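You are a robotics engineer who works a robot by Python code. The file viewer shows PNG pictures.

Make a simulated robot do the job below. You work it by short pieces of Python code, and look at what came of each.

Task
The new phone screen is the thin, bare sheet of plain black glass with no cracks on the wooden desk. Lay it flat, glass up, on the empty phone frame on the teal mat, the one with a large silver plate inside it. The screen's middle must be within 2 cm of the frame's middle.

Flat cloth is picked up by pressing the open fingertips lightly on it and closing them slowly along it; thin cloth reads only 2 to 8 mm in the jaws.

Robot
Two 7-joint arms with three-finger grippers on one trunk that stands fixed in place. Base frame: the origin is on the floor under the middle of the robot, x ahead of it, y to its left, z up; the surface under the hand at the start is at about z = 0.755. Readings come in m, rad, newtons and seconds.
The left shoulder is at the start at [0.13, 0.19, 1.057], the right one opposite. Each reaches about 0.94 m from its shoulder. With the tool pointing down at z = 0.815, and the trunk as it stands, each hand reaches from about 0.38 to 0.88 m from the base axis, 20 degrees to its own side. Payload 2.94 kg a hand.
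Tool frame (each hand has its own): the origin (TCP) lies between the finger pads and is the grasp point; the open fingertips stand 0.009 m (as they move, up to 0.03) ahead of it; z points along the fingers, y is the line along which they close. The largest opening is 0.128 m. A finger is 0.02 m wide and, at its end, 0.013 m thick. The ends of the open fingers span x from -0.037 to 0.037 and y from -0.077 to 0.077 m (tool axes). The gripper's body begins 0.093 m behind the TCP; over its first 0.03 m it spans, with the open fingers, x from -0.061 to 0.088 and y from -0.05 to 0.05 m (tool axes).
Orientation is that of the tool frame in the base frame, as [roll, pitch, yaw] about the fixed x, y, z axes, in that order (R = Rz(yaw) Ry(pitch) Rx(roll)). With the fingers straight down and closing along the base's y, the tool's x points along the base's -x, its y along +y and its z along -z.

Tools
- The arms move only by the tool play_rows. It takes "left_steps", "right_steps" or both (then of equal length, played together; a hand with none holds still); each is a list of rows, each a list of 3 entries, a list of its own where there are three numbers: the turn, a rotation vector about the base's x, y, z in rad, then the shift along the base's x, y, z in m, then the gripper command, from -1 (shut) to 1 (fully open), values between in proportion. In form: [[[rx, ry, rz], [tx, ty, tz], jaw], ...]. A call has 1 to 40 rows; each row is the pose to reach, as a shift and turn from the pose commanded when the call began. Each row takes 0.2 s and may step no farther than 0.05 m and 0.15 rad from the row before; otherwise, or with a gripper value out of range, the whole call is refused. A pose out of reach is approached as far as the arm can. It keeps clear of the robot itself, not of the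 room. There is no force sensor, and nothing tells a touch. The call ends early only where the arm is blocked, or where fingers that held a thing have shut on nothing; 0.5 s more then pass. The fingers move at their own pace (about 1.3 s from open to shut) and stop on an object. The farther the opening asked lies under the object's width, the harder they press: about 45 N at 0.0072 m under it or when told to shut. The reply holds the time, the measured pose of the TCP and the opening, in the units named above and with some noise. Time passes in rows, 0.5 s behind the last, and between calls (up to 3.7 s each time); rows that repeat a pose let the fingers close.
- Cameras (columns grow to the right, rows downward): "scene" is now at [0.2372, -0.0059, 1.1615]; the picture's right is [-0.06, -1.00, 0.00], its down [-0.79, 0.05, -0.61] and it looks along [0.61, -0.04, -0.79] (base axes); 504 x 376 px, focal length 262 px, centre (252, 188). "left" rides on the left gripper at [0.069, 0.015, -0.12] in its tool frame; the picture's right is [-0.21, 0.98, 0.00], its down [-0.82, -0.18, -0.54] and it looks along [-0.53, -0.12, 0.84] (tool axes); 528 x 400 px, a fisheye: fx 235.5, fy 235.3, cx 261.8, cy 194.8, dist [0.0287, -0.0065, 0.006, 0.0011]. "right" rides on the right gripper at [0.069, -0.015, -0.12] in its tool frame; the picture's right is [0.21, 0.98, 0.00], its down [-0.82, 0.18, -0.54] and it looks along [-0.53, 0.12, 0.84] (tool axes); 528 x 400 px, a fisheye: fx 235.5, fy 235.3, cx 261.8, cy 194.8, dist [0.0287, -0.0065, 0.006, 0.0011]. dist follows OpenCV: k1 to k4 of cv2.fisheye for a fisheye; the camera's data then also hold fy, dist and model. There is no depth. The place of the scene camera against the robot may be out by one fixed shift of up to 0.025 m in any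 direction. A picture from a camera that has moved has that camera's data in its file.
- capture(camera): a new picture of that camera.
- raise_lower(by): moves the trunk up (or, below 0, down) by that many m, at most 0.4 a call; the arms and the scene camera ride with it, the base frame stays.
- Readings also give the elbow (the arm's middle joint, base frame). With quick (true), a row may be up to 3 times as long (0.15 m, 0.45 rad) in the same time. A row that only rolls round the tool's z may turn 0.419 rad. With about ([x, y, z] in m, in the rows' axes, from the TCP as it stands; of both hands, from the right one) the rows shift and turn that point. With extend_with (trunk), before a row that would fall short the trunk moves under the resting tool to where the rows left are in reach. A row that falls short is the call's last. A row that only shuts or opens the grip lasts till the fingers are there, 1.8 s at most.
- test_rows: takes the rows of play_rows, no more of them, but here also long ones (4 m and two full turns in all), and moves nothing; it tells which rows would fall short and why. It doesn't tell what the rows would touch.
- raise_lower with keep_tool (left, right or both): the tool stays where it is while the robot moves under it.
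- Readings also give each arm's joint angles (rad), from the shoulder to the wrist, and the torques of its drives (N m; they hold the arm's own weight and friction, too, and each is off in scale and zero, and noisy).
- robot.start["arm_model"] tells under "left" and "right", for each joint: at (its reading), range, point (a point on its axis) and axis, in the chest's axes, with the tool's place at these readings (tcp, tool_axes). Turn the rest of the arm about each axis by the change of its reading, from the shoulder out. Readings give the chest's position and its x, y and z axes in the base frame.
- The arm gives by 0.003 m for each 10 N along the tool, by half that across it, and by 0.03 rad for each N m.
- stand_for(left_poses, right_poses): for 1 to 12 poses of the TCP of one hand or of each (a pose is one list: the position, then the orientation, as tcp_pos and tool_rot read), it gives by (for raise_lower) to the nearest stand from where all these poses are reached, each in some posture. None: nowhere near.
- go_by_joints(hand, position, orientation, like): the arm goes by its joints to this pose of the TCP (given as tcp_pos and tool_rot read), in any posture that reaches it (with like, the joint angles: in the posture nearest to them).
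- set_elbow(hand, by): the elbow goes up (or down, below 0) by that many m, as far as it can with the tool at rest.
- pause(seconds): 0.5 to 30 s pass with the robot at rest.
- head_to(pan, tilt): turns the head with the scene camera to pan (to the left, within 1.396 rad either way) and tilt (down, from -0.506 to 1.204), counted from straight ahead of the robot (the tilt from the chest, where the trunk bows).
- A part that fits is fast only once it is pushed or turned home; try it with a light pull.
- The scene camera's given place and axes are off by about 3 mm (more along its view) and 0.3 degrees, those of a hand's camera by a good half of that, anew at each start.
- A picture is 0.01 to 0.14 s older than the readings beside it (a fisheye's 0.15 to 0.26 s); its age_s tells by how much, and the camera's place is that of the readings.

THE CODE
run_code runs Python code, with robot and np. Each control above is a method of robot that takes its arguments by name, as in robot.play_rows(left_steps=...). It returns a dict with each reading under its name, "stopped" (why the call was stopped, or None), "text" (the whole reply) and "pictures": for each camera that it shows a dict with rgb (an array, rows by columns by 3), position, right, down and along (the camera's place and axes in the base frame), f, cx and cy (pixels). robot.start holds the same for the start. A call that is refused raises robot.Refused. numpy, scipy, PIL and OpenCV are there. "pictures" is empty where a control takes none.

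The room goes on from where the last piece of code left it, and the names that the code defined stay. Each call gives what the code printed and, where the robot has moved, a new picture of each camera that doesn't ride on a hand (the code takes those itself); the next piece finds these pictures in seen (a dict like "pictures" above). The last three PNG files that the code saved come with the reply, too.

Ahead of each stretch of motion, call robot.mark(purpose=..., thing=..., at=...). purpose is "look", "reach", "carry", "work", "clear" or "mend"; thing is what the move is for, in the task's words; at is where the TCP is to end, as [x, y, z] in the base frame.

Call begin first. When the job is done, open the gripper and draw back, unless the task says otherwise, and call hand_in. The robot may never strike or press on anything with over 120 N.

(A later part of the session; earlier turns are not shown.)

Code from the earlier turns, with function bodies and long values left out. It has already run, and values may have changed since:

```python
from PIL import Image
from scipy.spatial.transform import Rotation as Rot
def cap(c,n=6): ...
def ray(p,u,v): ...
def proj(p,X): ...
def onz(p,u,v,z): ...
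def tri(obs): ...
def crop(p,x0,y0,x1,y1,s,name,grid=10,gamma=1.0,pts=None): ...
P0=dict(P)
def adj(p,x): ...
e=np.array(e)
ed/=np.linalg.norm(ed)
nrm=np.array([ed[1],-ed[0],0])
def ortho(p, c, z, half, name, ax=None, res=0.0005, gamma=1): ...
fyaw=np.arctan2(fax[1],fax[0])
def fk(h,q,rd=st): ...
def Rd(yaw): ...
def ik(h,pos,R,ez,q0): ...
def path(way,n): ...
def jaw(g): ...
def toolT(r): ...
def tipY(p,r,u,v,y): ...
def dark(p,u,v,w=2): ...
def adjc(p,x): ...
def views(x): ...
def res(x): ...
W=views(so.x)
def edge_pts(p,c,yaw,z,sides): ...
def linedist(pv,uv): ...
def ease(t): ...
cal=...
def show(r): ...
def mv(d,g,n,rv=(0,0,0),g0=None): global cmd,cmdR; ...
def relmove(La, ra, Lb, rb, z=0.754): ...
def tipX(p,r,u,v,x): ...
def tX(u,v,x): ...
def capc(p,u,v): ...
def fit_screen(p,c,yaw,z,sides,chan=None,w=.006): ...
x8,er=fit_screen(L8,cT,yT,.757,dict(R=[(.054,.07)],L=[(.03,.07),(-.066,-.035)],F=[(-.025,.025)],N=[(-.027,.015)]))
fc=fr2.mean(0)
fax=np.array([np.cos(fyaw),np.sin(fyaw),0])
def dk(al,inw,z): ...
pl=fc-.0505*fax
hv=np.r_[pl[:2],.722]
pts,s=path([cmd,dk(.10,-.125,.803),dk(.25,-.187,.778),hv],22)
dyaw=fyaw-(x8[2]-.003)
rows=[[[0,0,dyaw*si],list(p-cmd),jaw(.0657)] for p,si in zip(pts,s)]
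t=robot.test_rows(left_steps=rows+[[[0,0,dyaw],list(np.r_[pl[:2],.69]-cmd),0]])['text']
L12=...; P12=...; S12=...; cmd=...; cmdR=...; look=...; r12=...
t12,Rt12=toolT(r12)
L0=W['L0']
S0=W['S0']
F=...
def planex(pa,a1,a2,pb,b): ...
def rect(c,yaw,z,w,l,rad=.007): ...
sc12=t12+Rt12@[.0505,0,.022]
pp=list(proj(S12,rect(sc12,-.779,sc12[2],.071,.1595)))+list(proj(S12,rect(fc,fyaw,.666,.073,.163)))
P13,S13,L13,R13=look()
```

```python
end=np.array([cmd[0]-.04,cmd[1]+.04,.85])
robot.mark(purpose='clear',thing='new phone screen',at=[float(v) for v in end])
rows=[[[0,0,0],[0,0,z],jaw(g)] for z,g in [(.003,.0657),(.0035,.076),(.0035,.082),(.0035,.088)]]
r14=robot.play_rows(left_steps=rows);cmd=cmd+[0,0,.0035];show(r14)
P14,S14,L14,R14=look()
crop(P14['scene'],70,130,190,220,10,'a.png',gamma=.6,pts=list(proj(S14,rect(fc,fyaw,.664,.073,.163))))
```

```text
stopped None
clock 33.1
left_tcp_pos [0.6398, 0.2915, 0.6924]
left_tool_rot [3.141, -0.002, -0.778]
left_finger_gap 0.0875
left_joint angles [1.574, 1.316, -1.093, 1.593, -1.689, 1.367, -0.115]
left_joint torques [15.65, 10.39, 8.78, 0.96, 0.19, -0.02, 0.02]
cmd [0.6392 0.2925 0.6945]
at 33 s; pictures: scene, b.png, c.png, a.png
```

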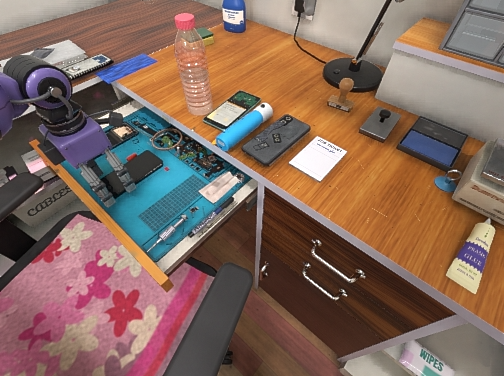

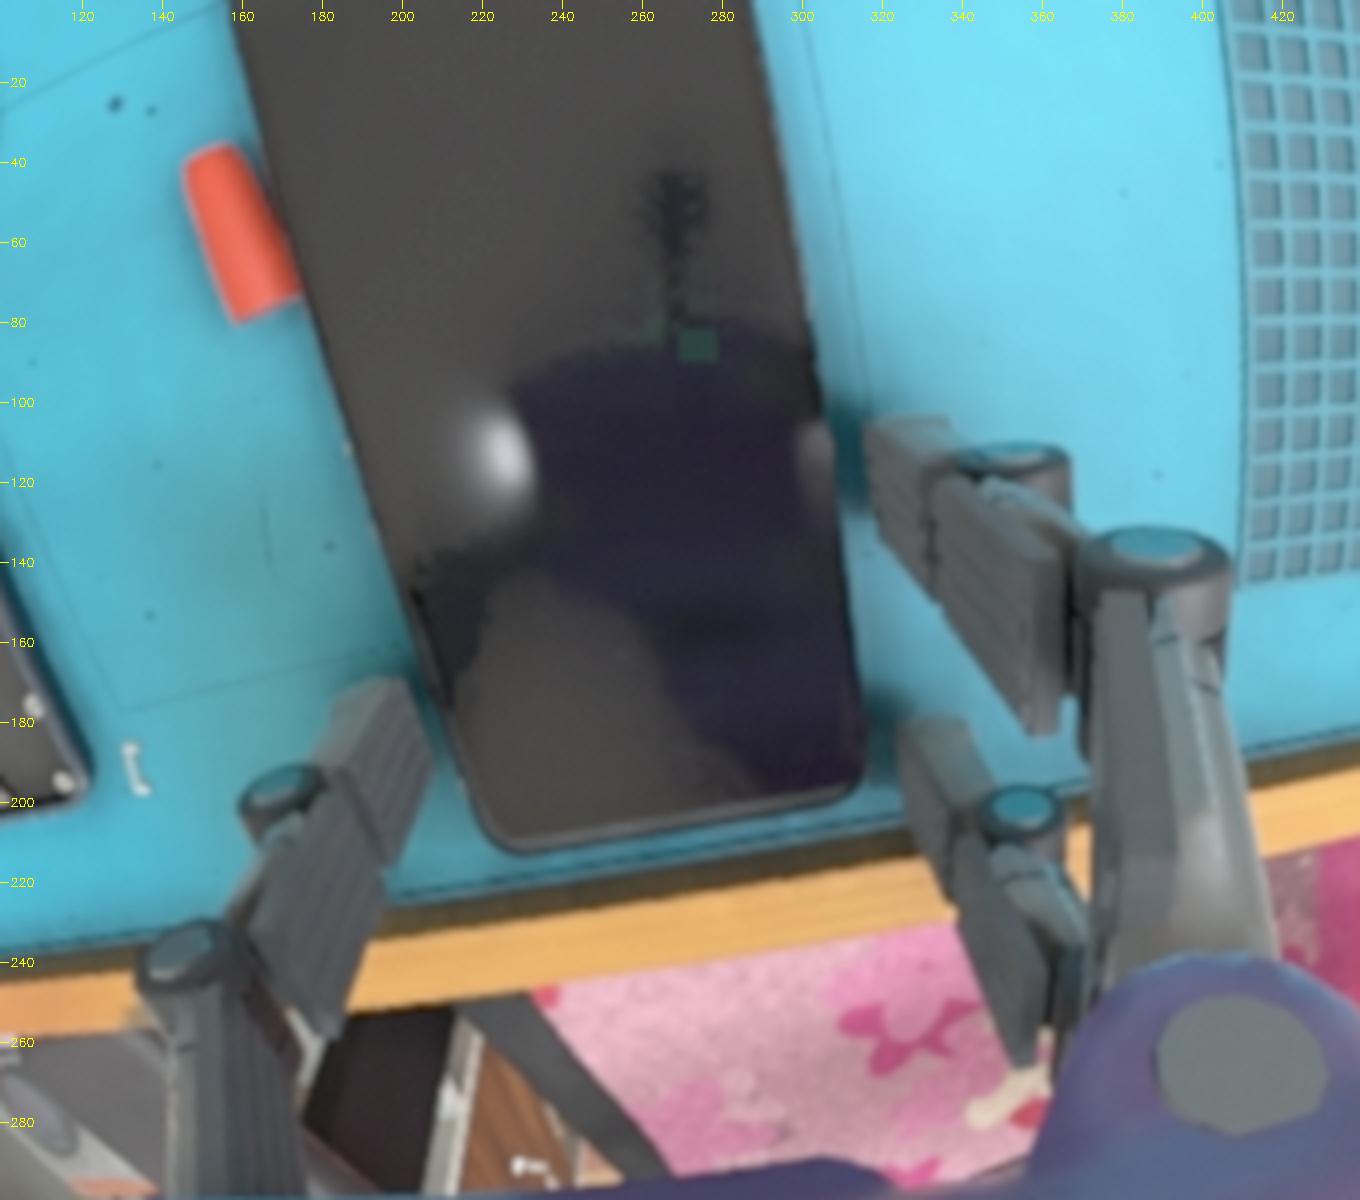

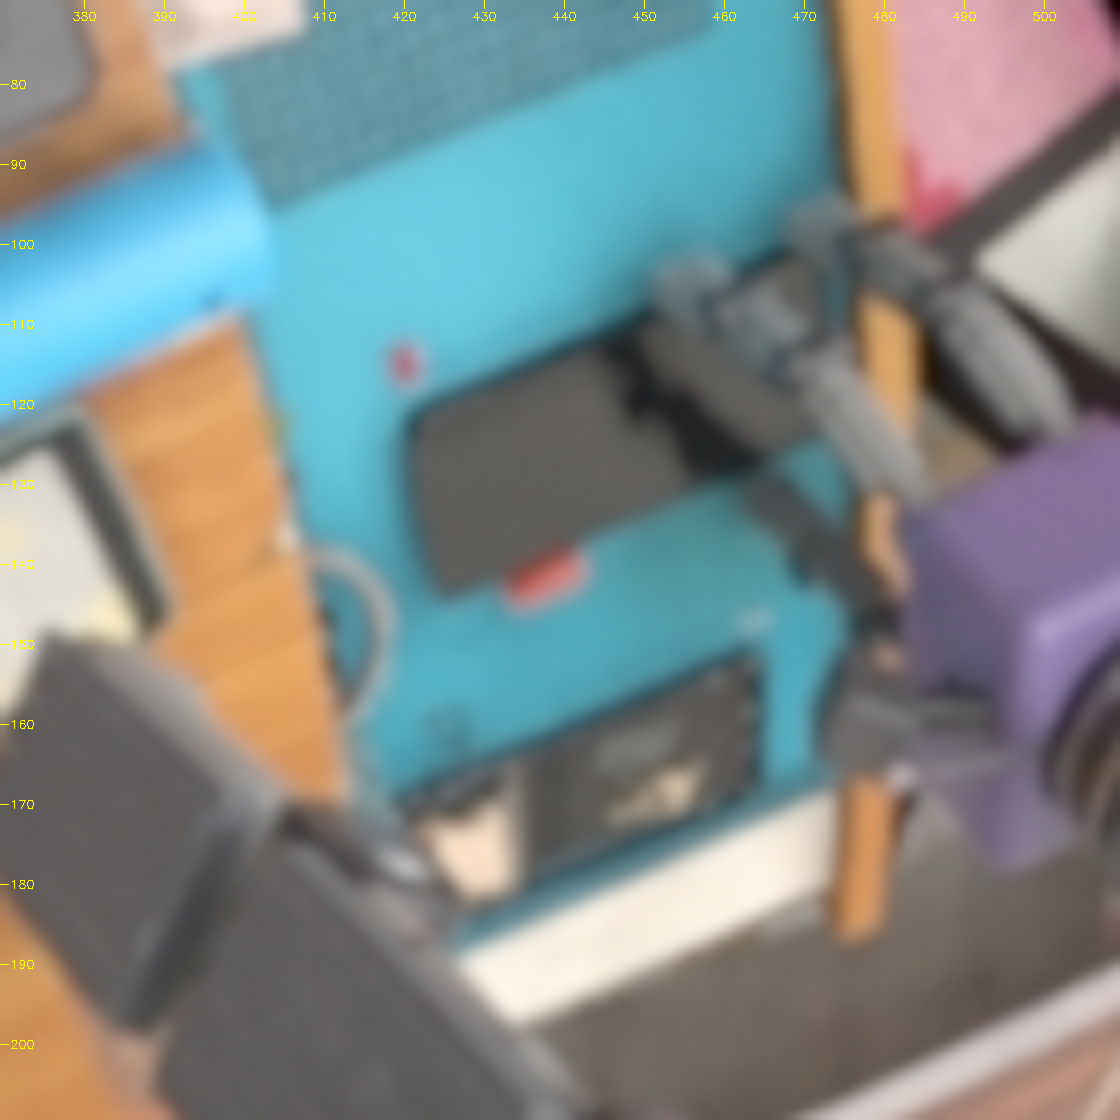

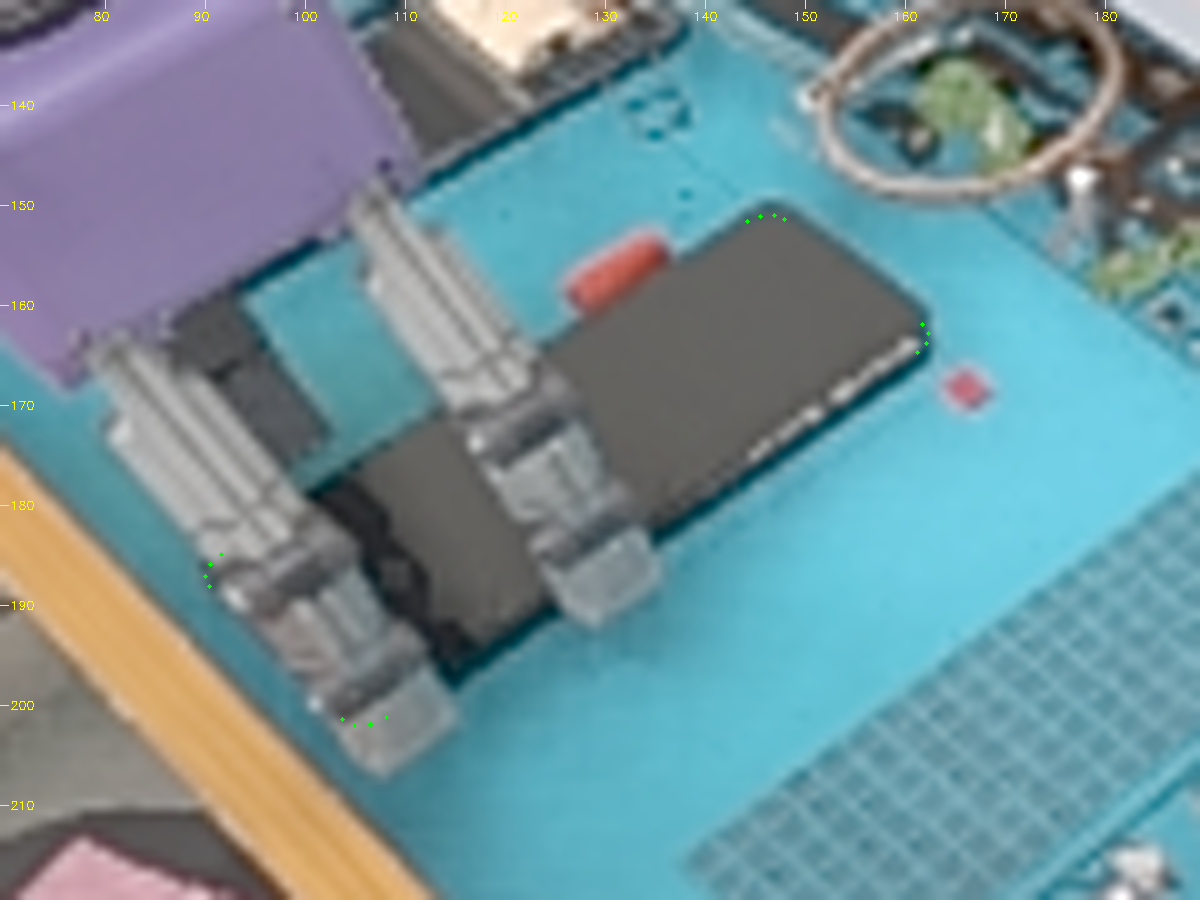

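```python
robot.mark(purpose='clear',thing='new phone screen',at=[float(cmd[0]),float(cmd[1]),.85])
print(robot.test_rows(left_steps=[[[0,0,0],[0,0,.85-cmd[2]],1]])['text'])
r15=mv((0,0,.85-cmd[2]),.128,8,g0=.088)
P15,S15,L15,R15=look()
crop(P15['left'],170,0,350,170,7,'b.png',gamma=.6)
Image.fromarray(np.hstack([ortho(p,fc,z,.1,None,ax=fax,res=.0002,gamma=.6)[:,200:800] for p,z in ((S0,.666),(S15,.666),(L15,.668))])).save('a.png')
Image.fromarray(np.hstack([P0['scene']['rgb'],P15['scene']['rgb']])).resize((2016,752),Image.LANCZOS).save('c.png')
```

```text
every row is in reach
stopped None
clock 35.1
left_tcp_pos [0.6385, 0.2917, 0.8497]
left_tool_rot [3.139, -0.003, -0.779]
left_finger_gap 0.1279
left_joint angles [1.789, 1.422, -1.007, 1.655, -1.531, 1.63, -0.106]
left_joint torques [15.98, 7.73, 9.2, -0.36, 0.27, 0.06, -0.01]
cmd [0.6392 0.2925 0.85  ]
at 35 s; pictures: scene, b.png, a.png
```

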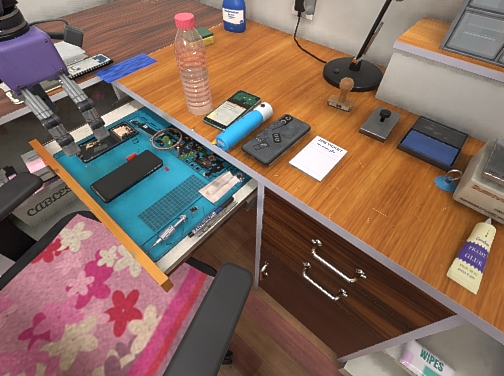

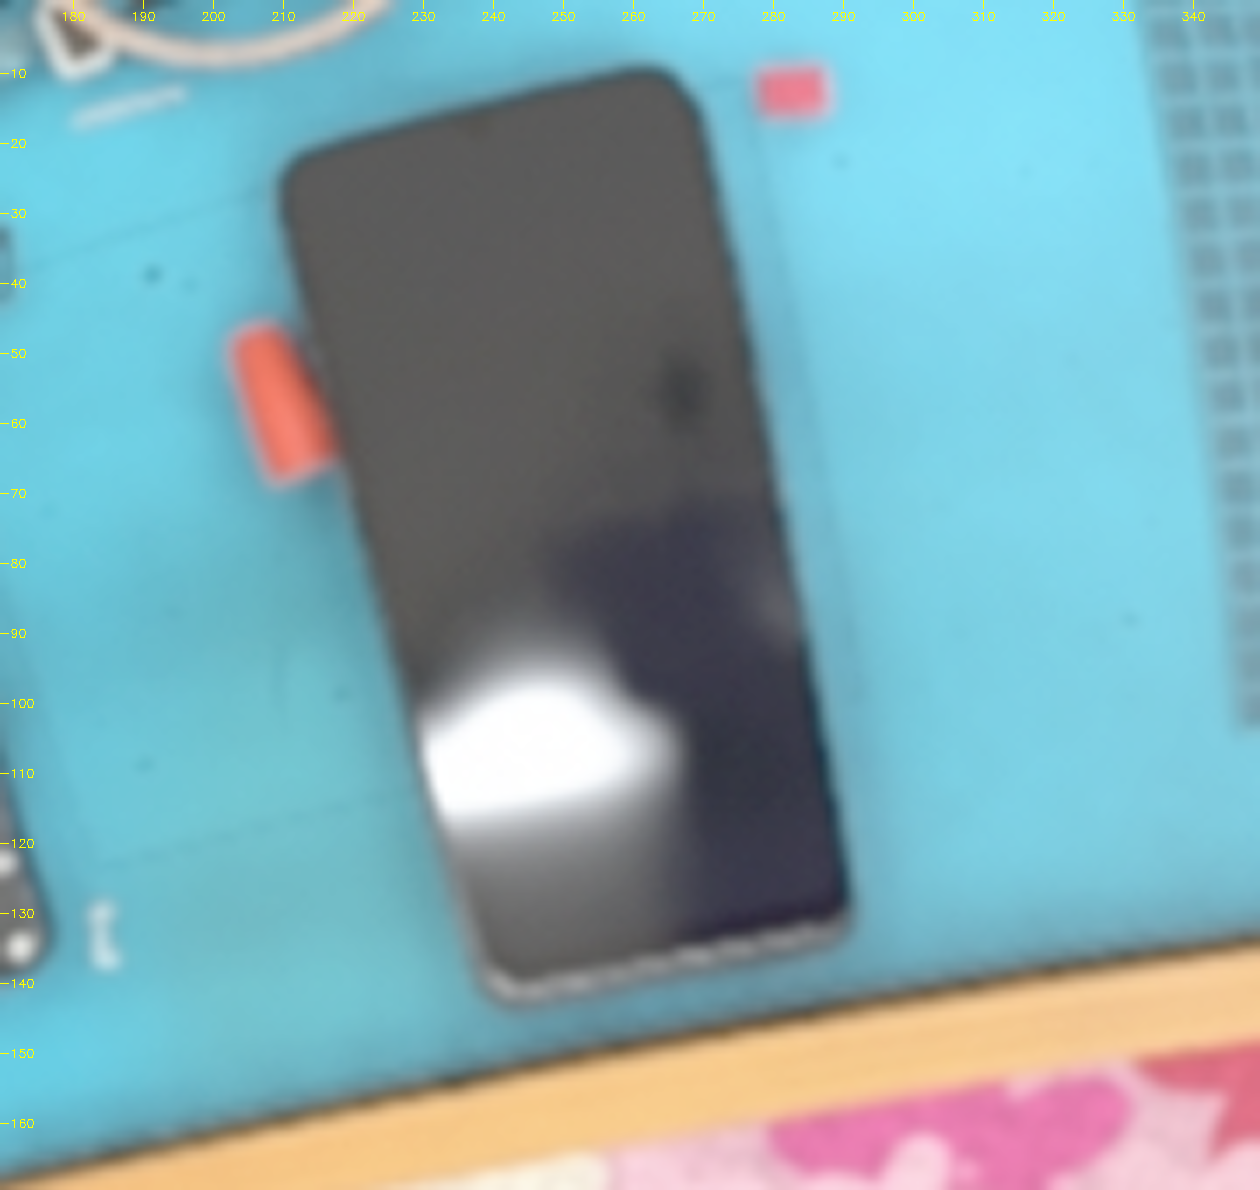

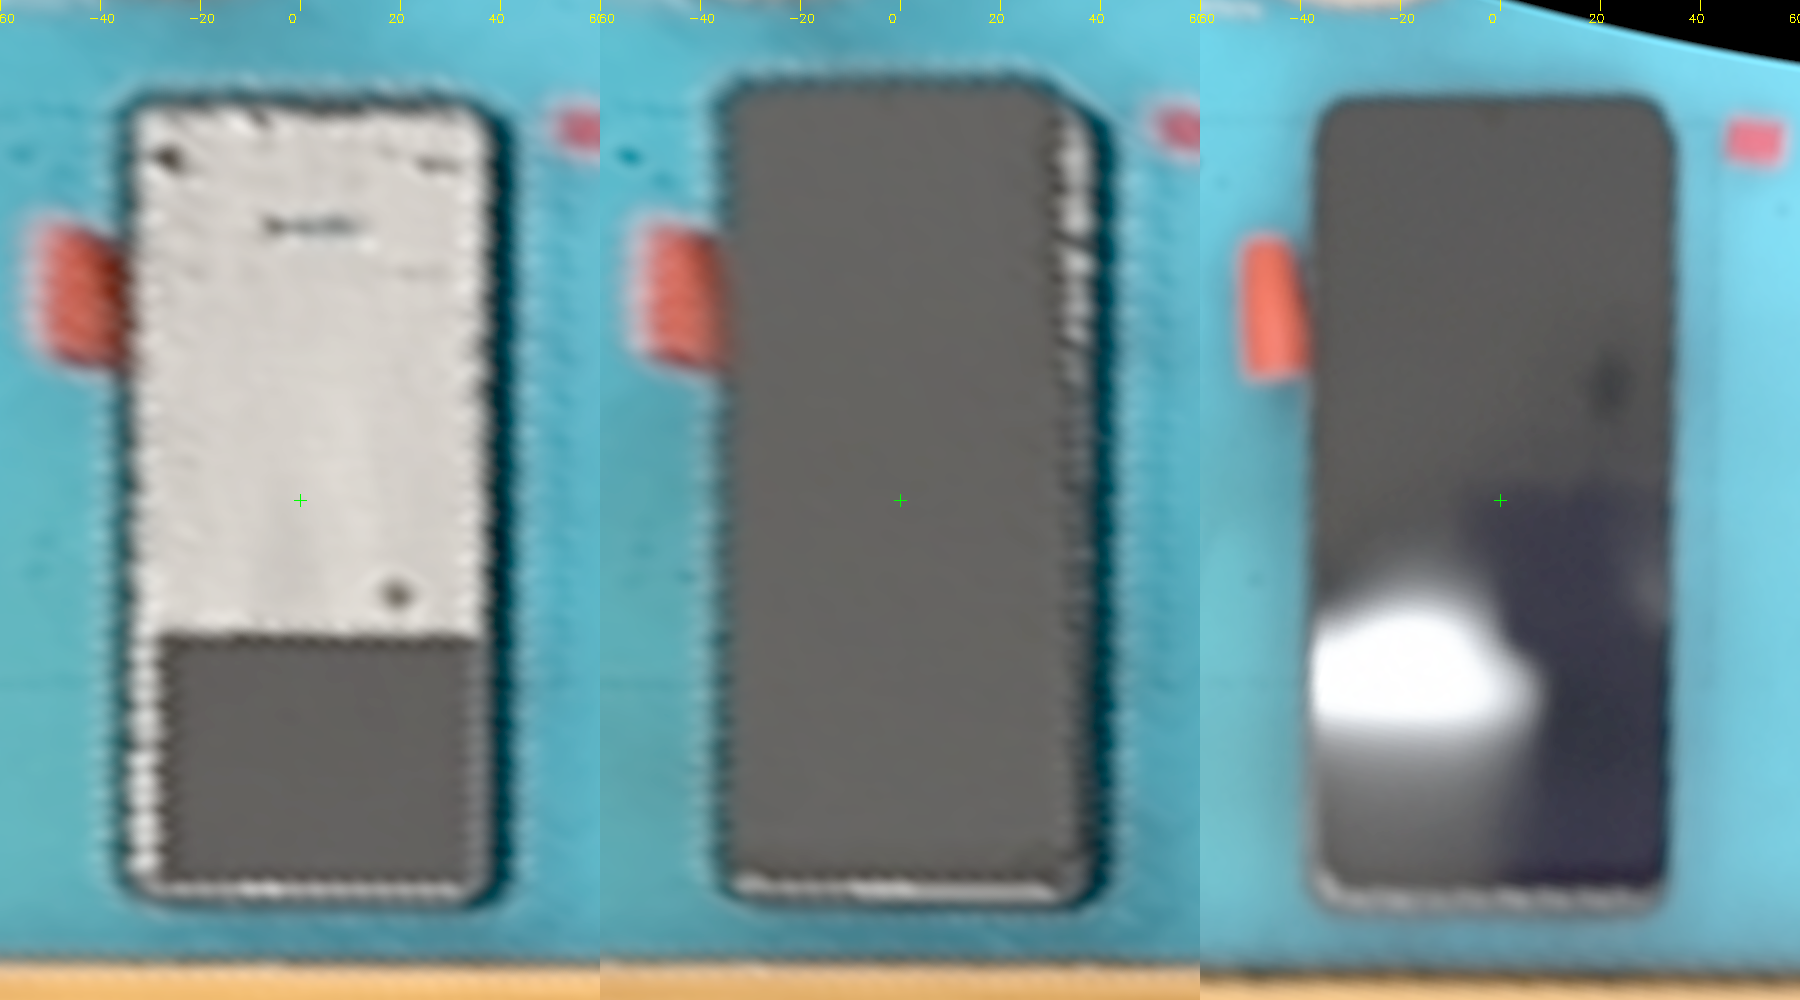

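Request:
hand_in()

```text
Handed in.
```

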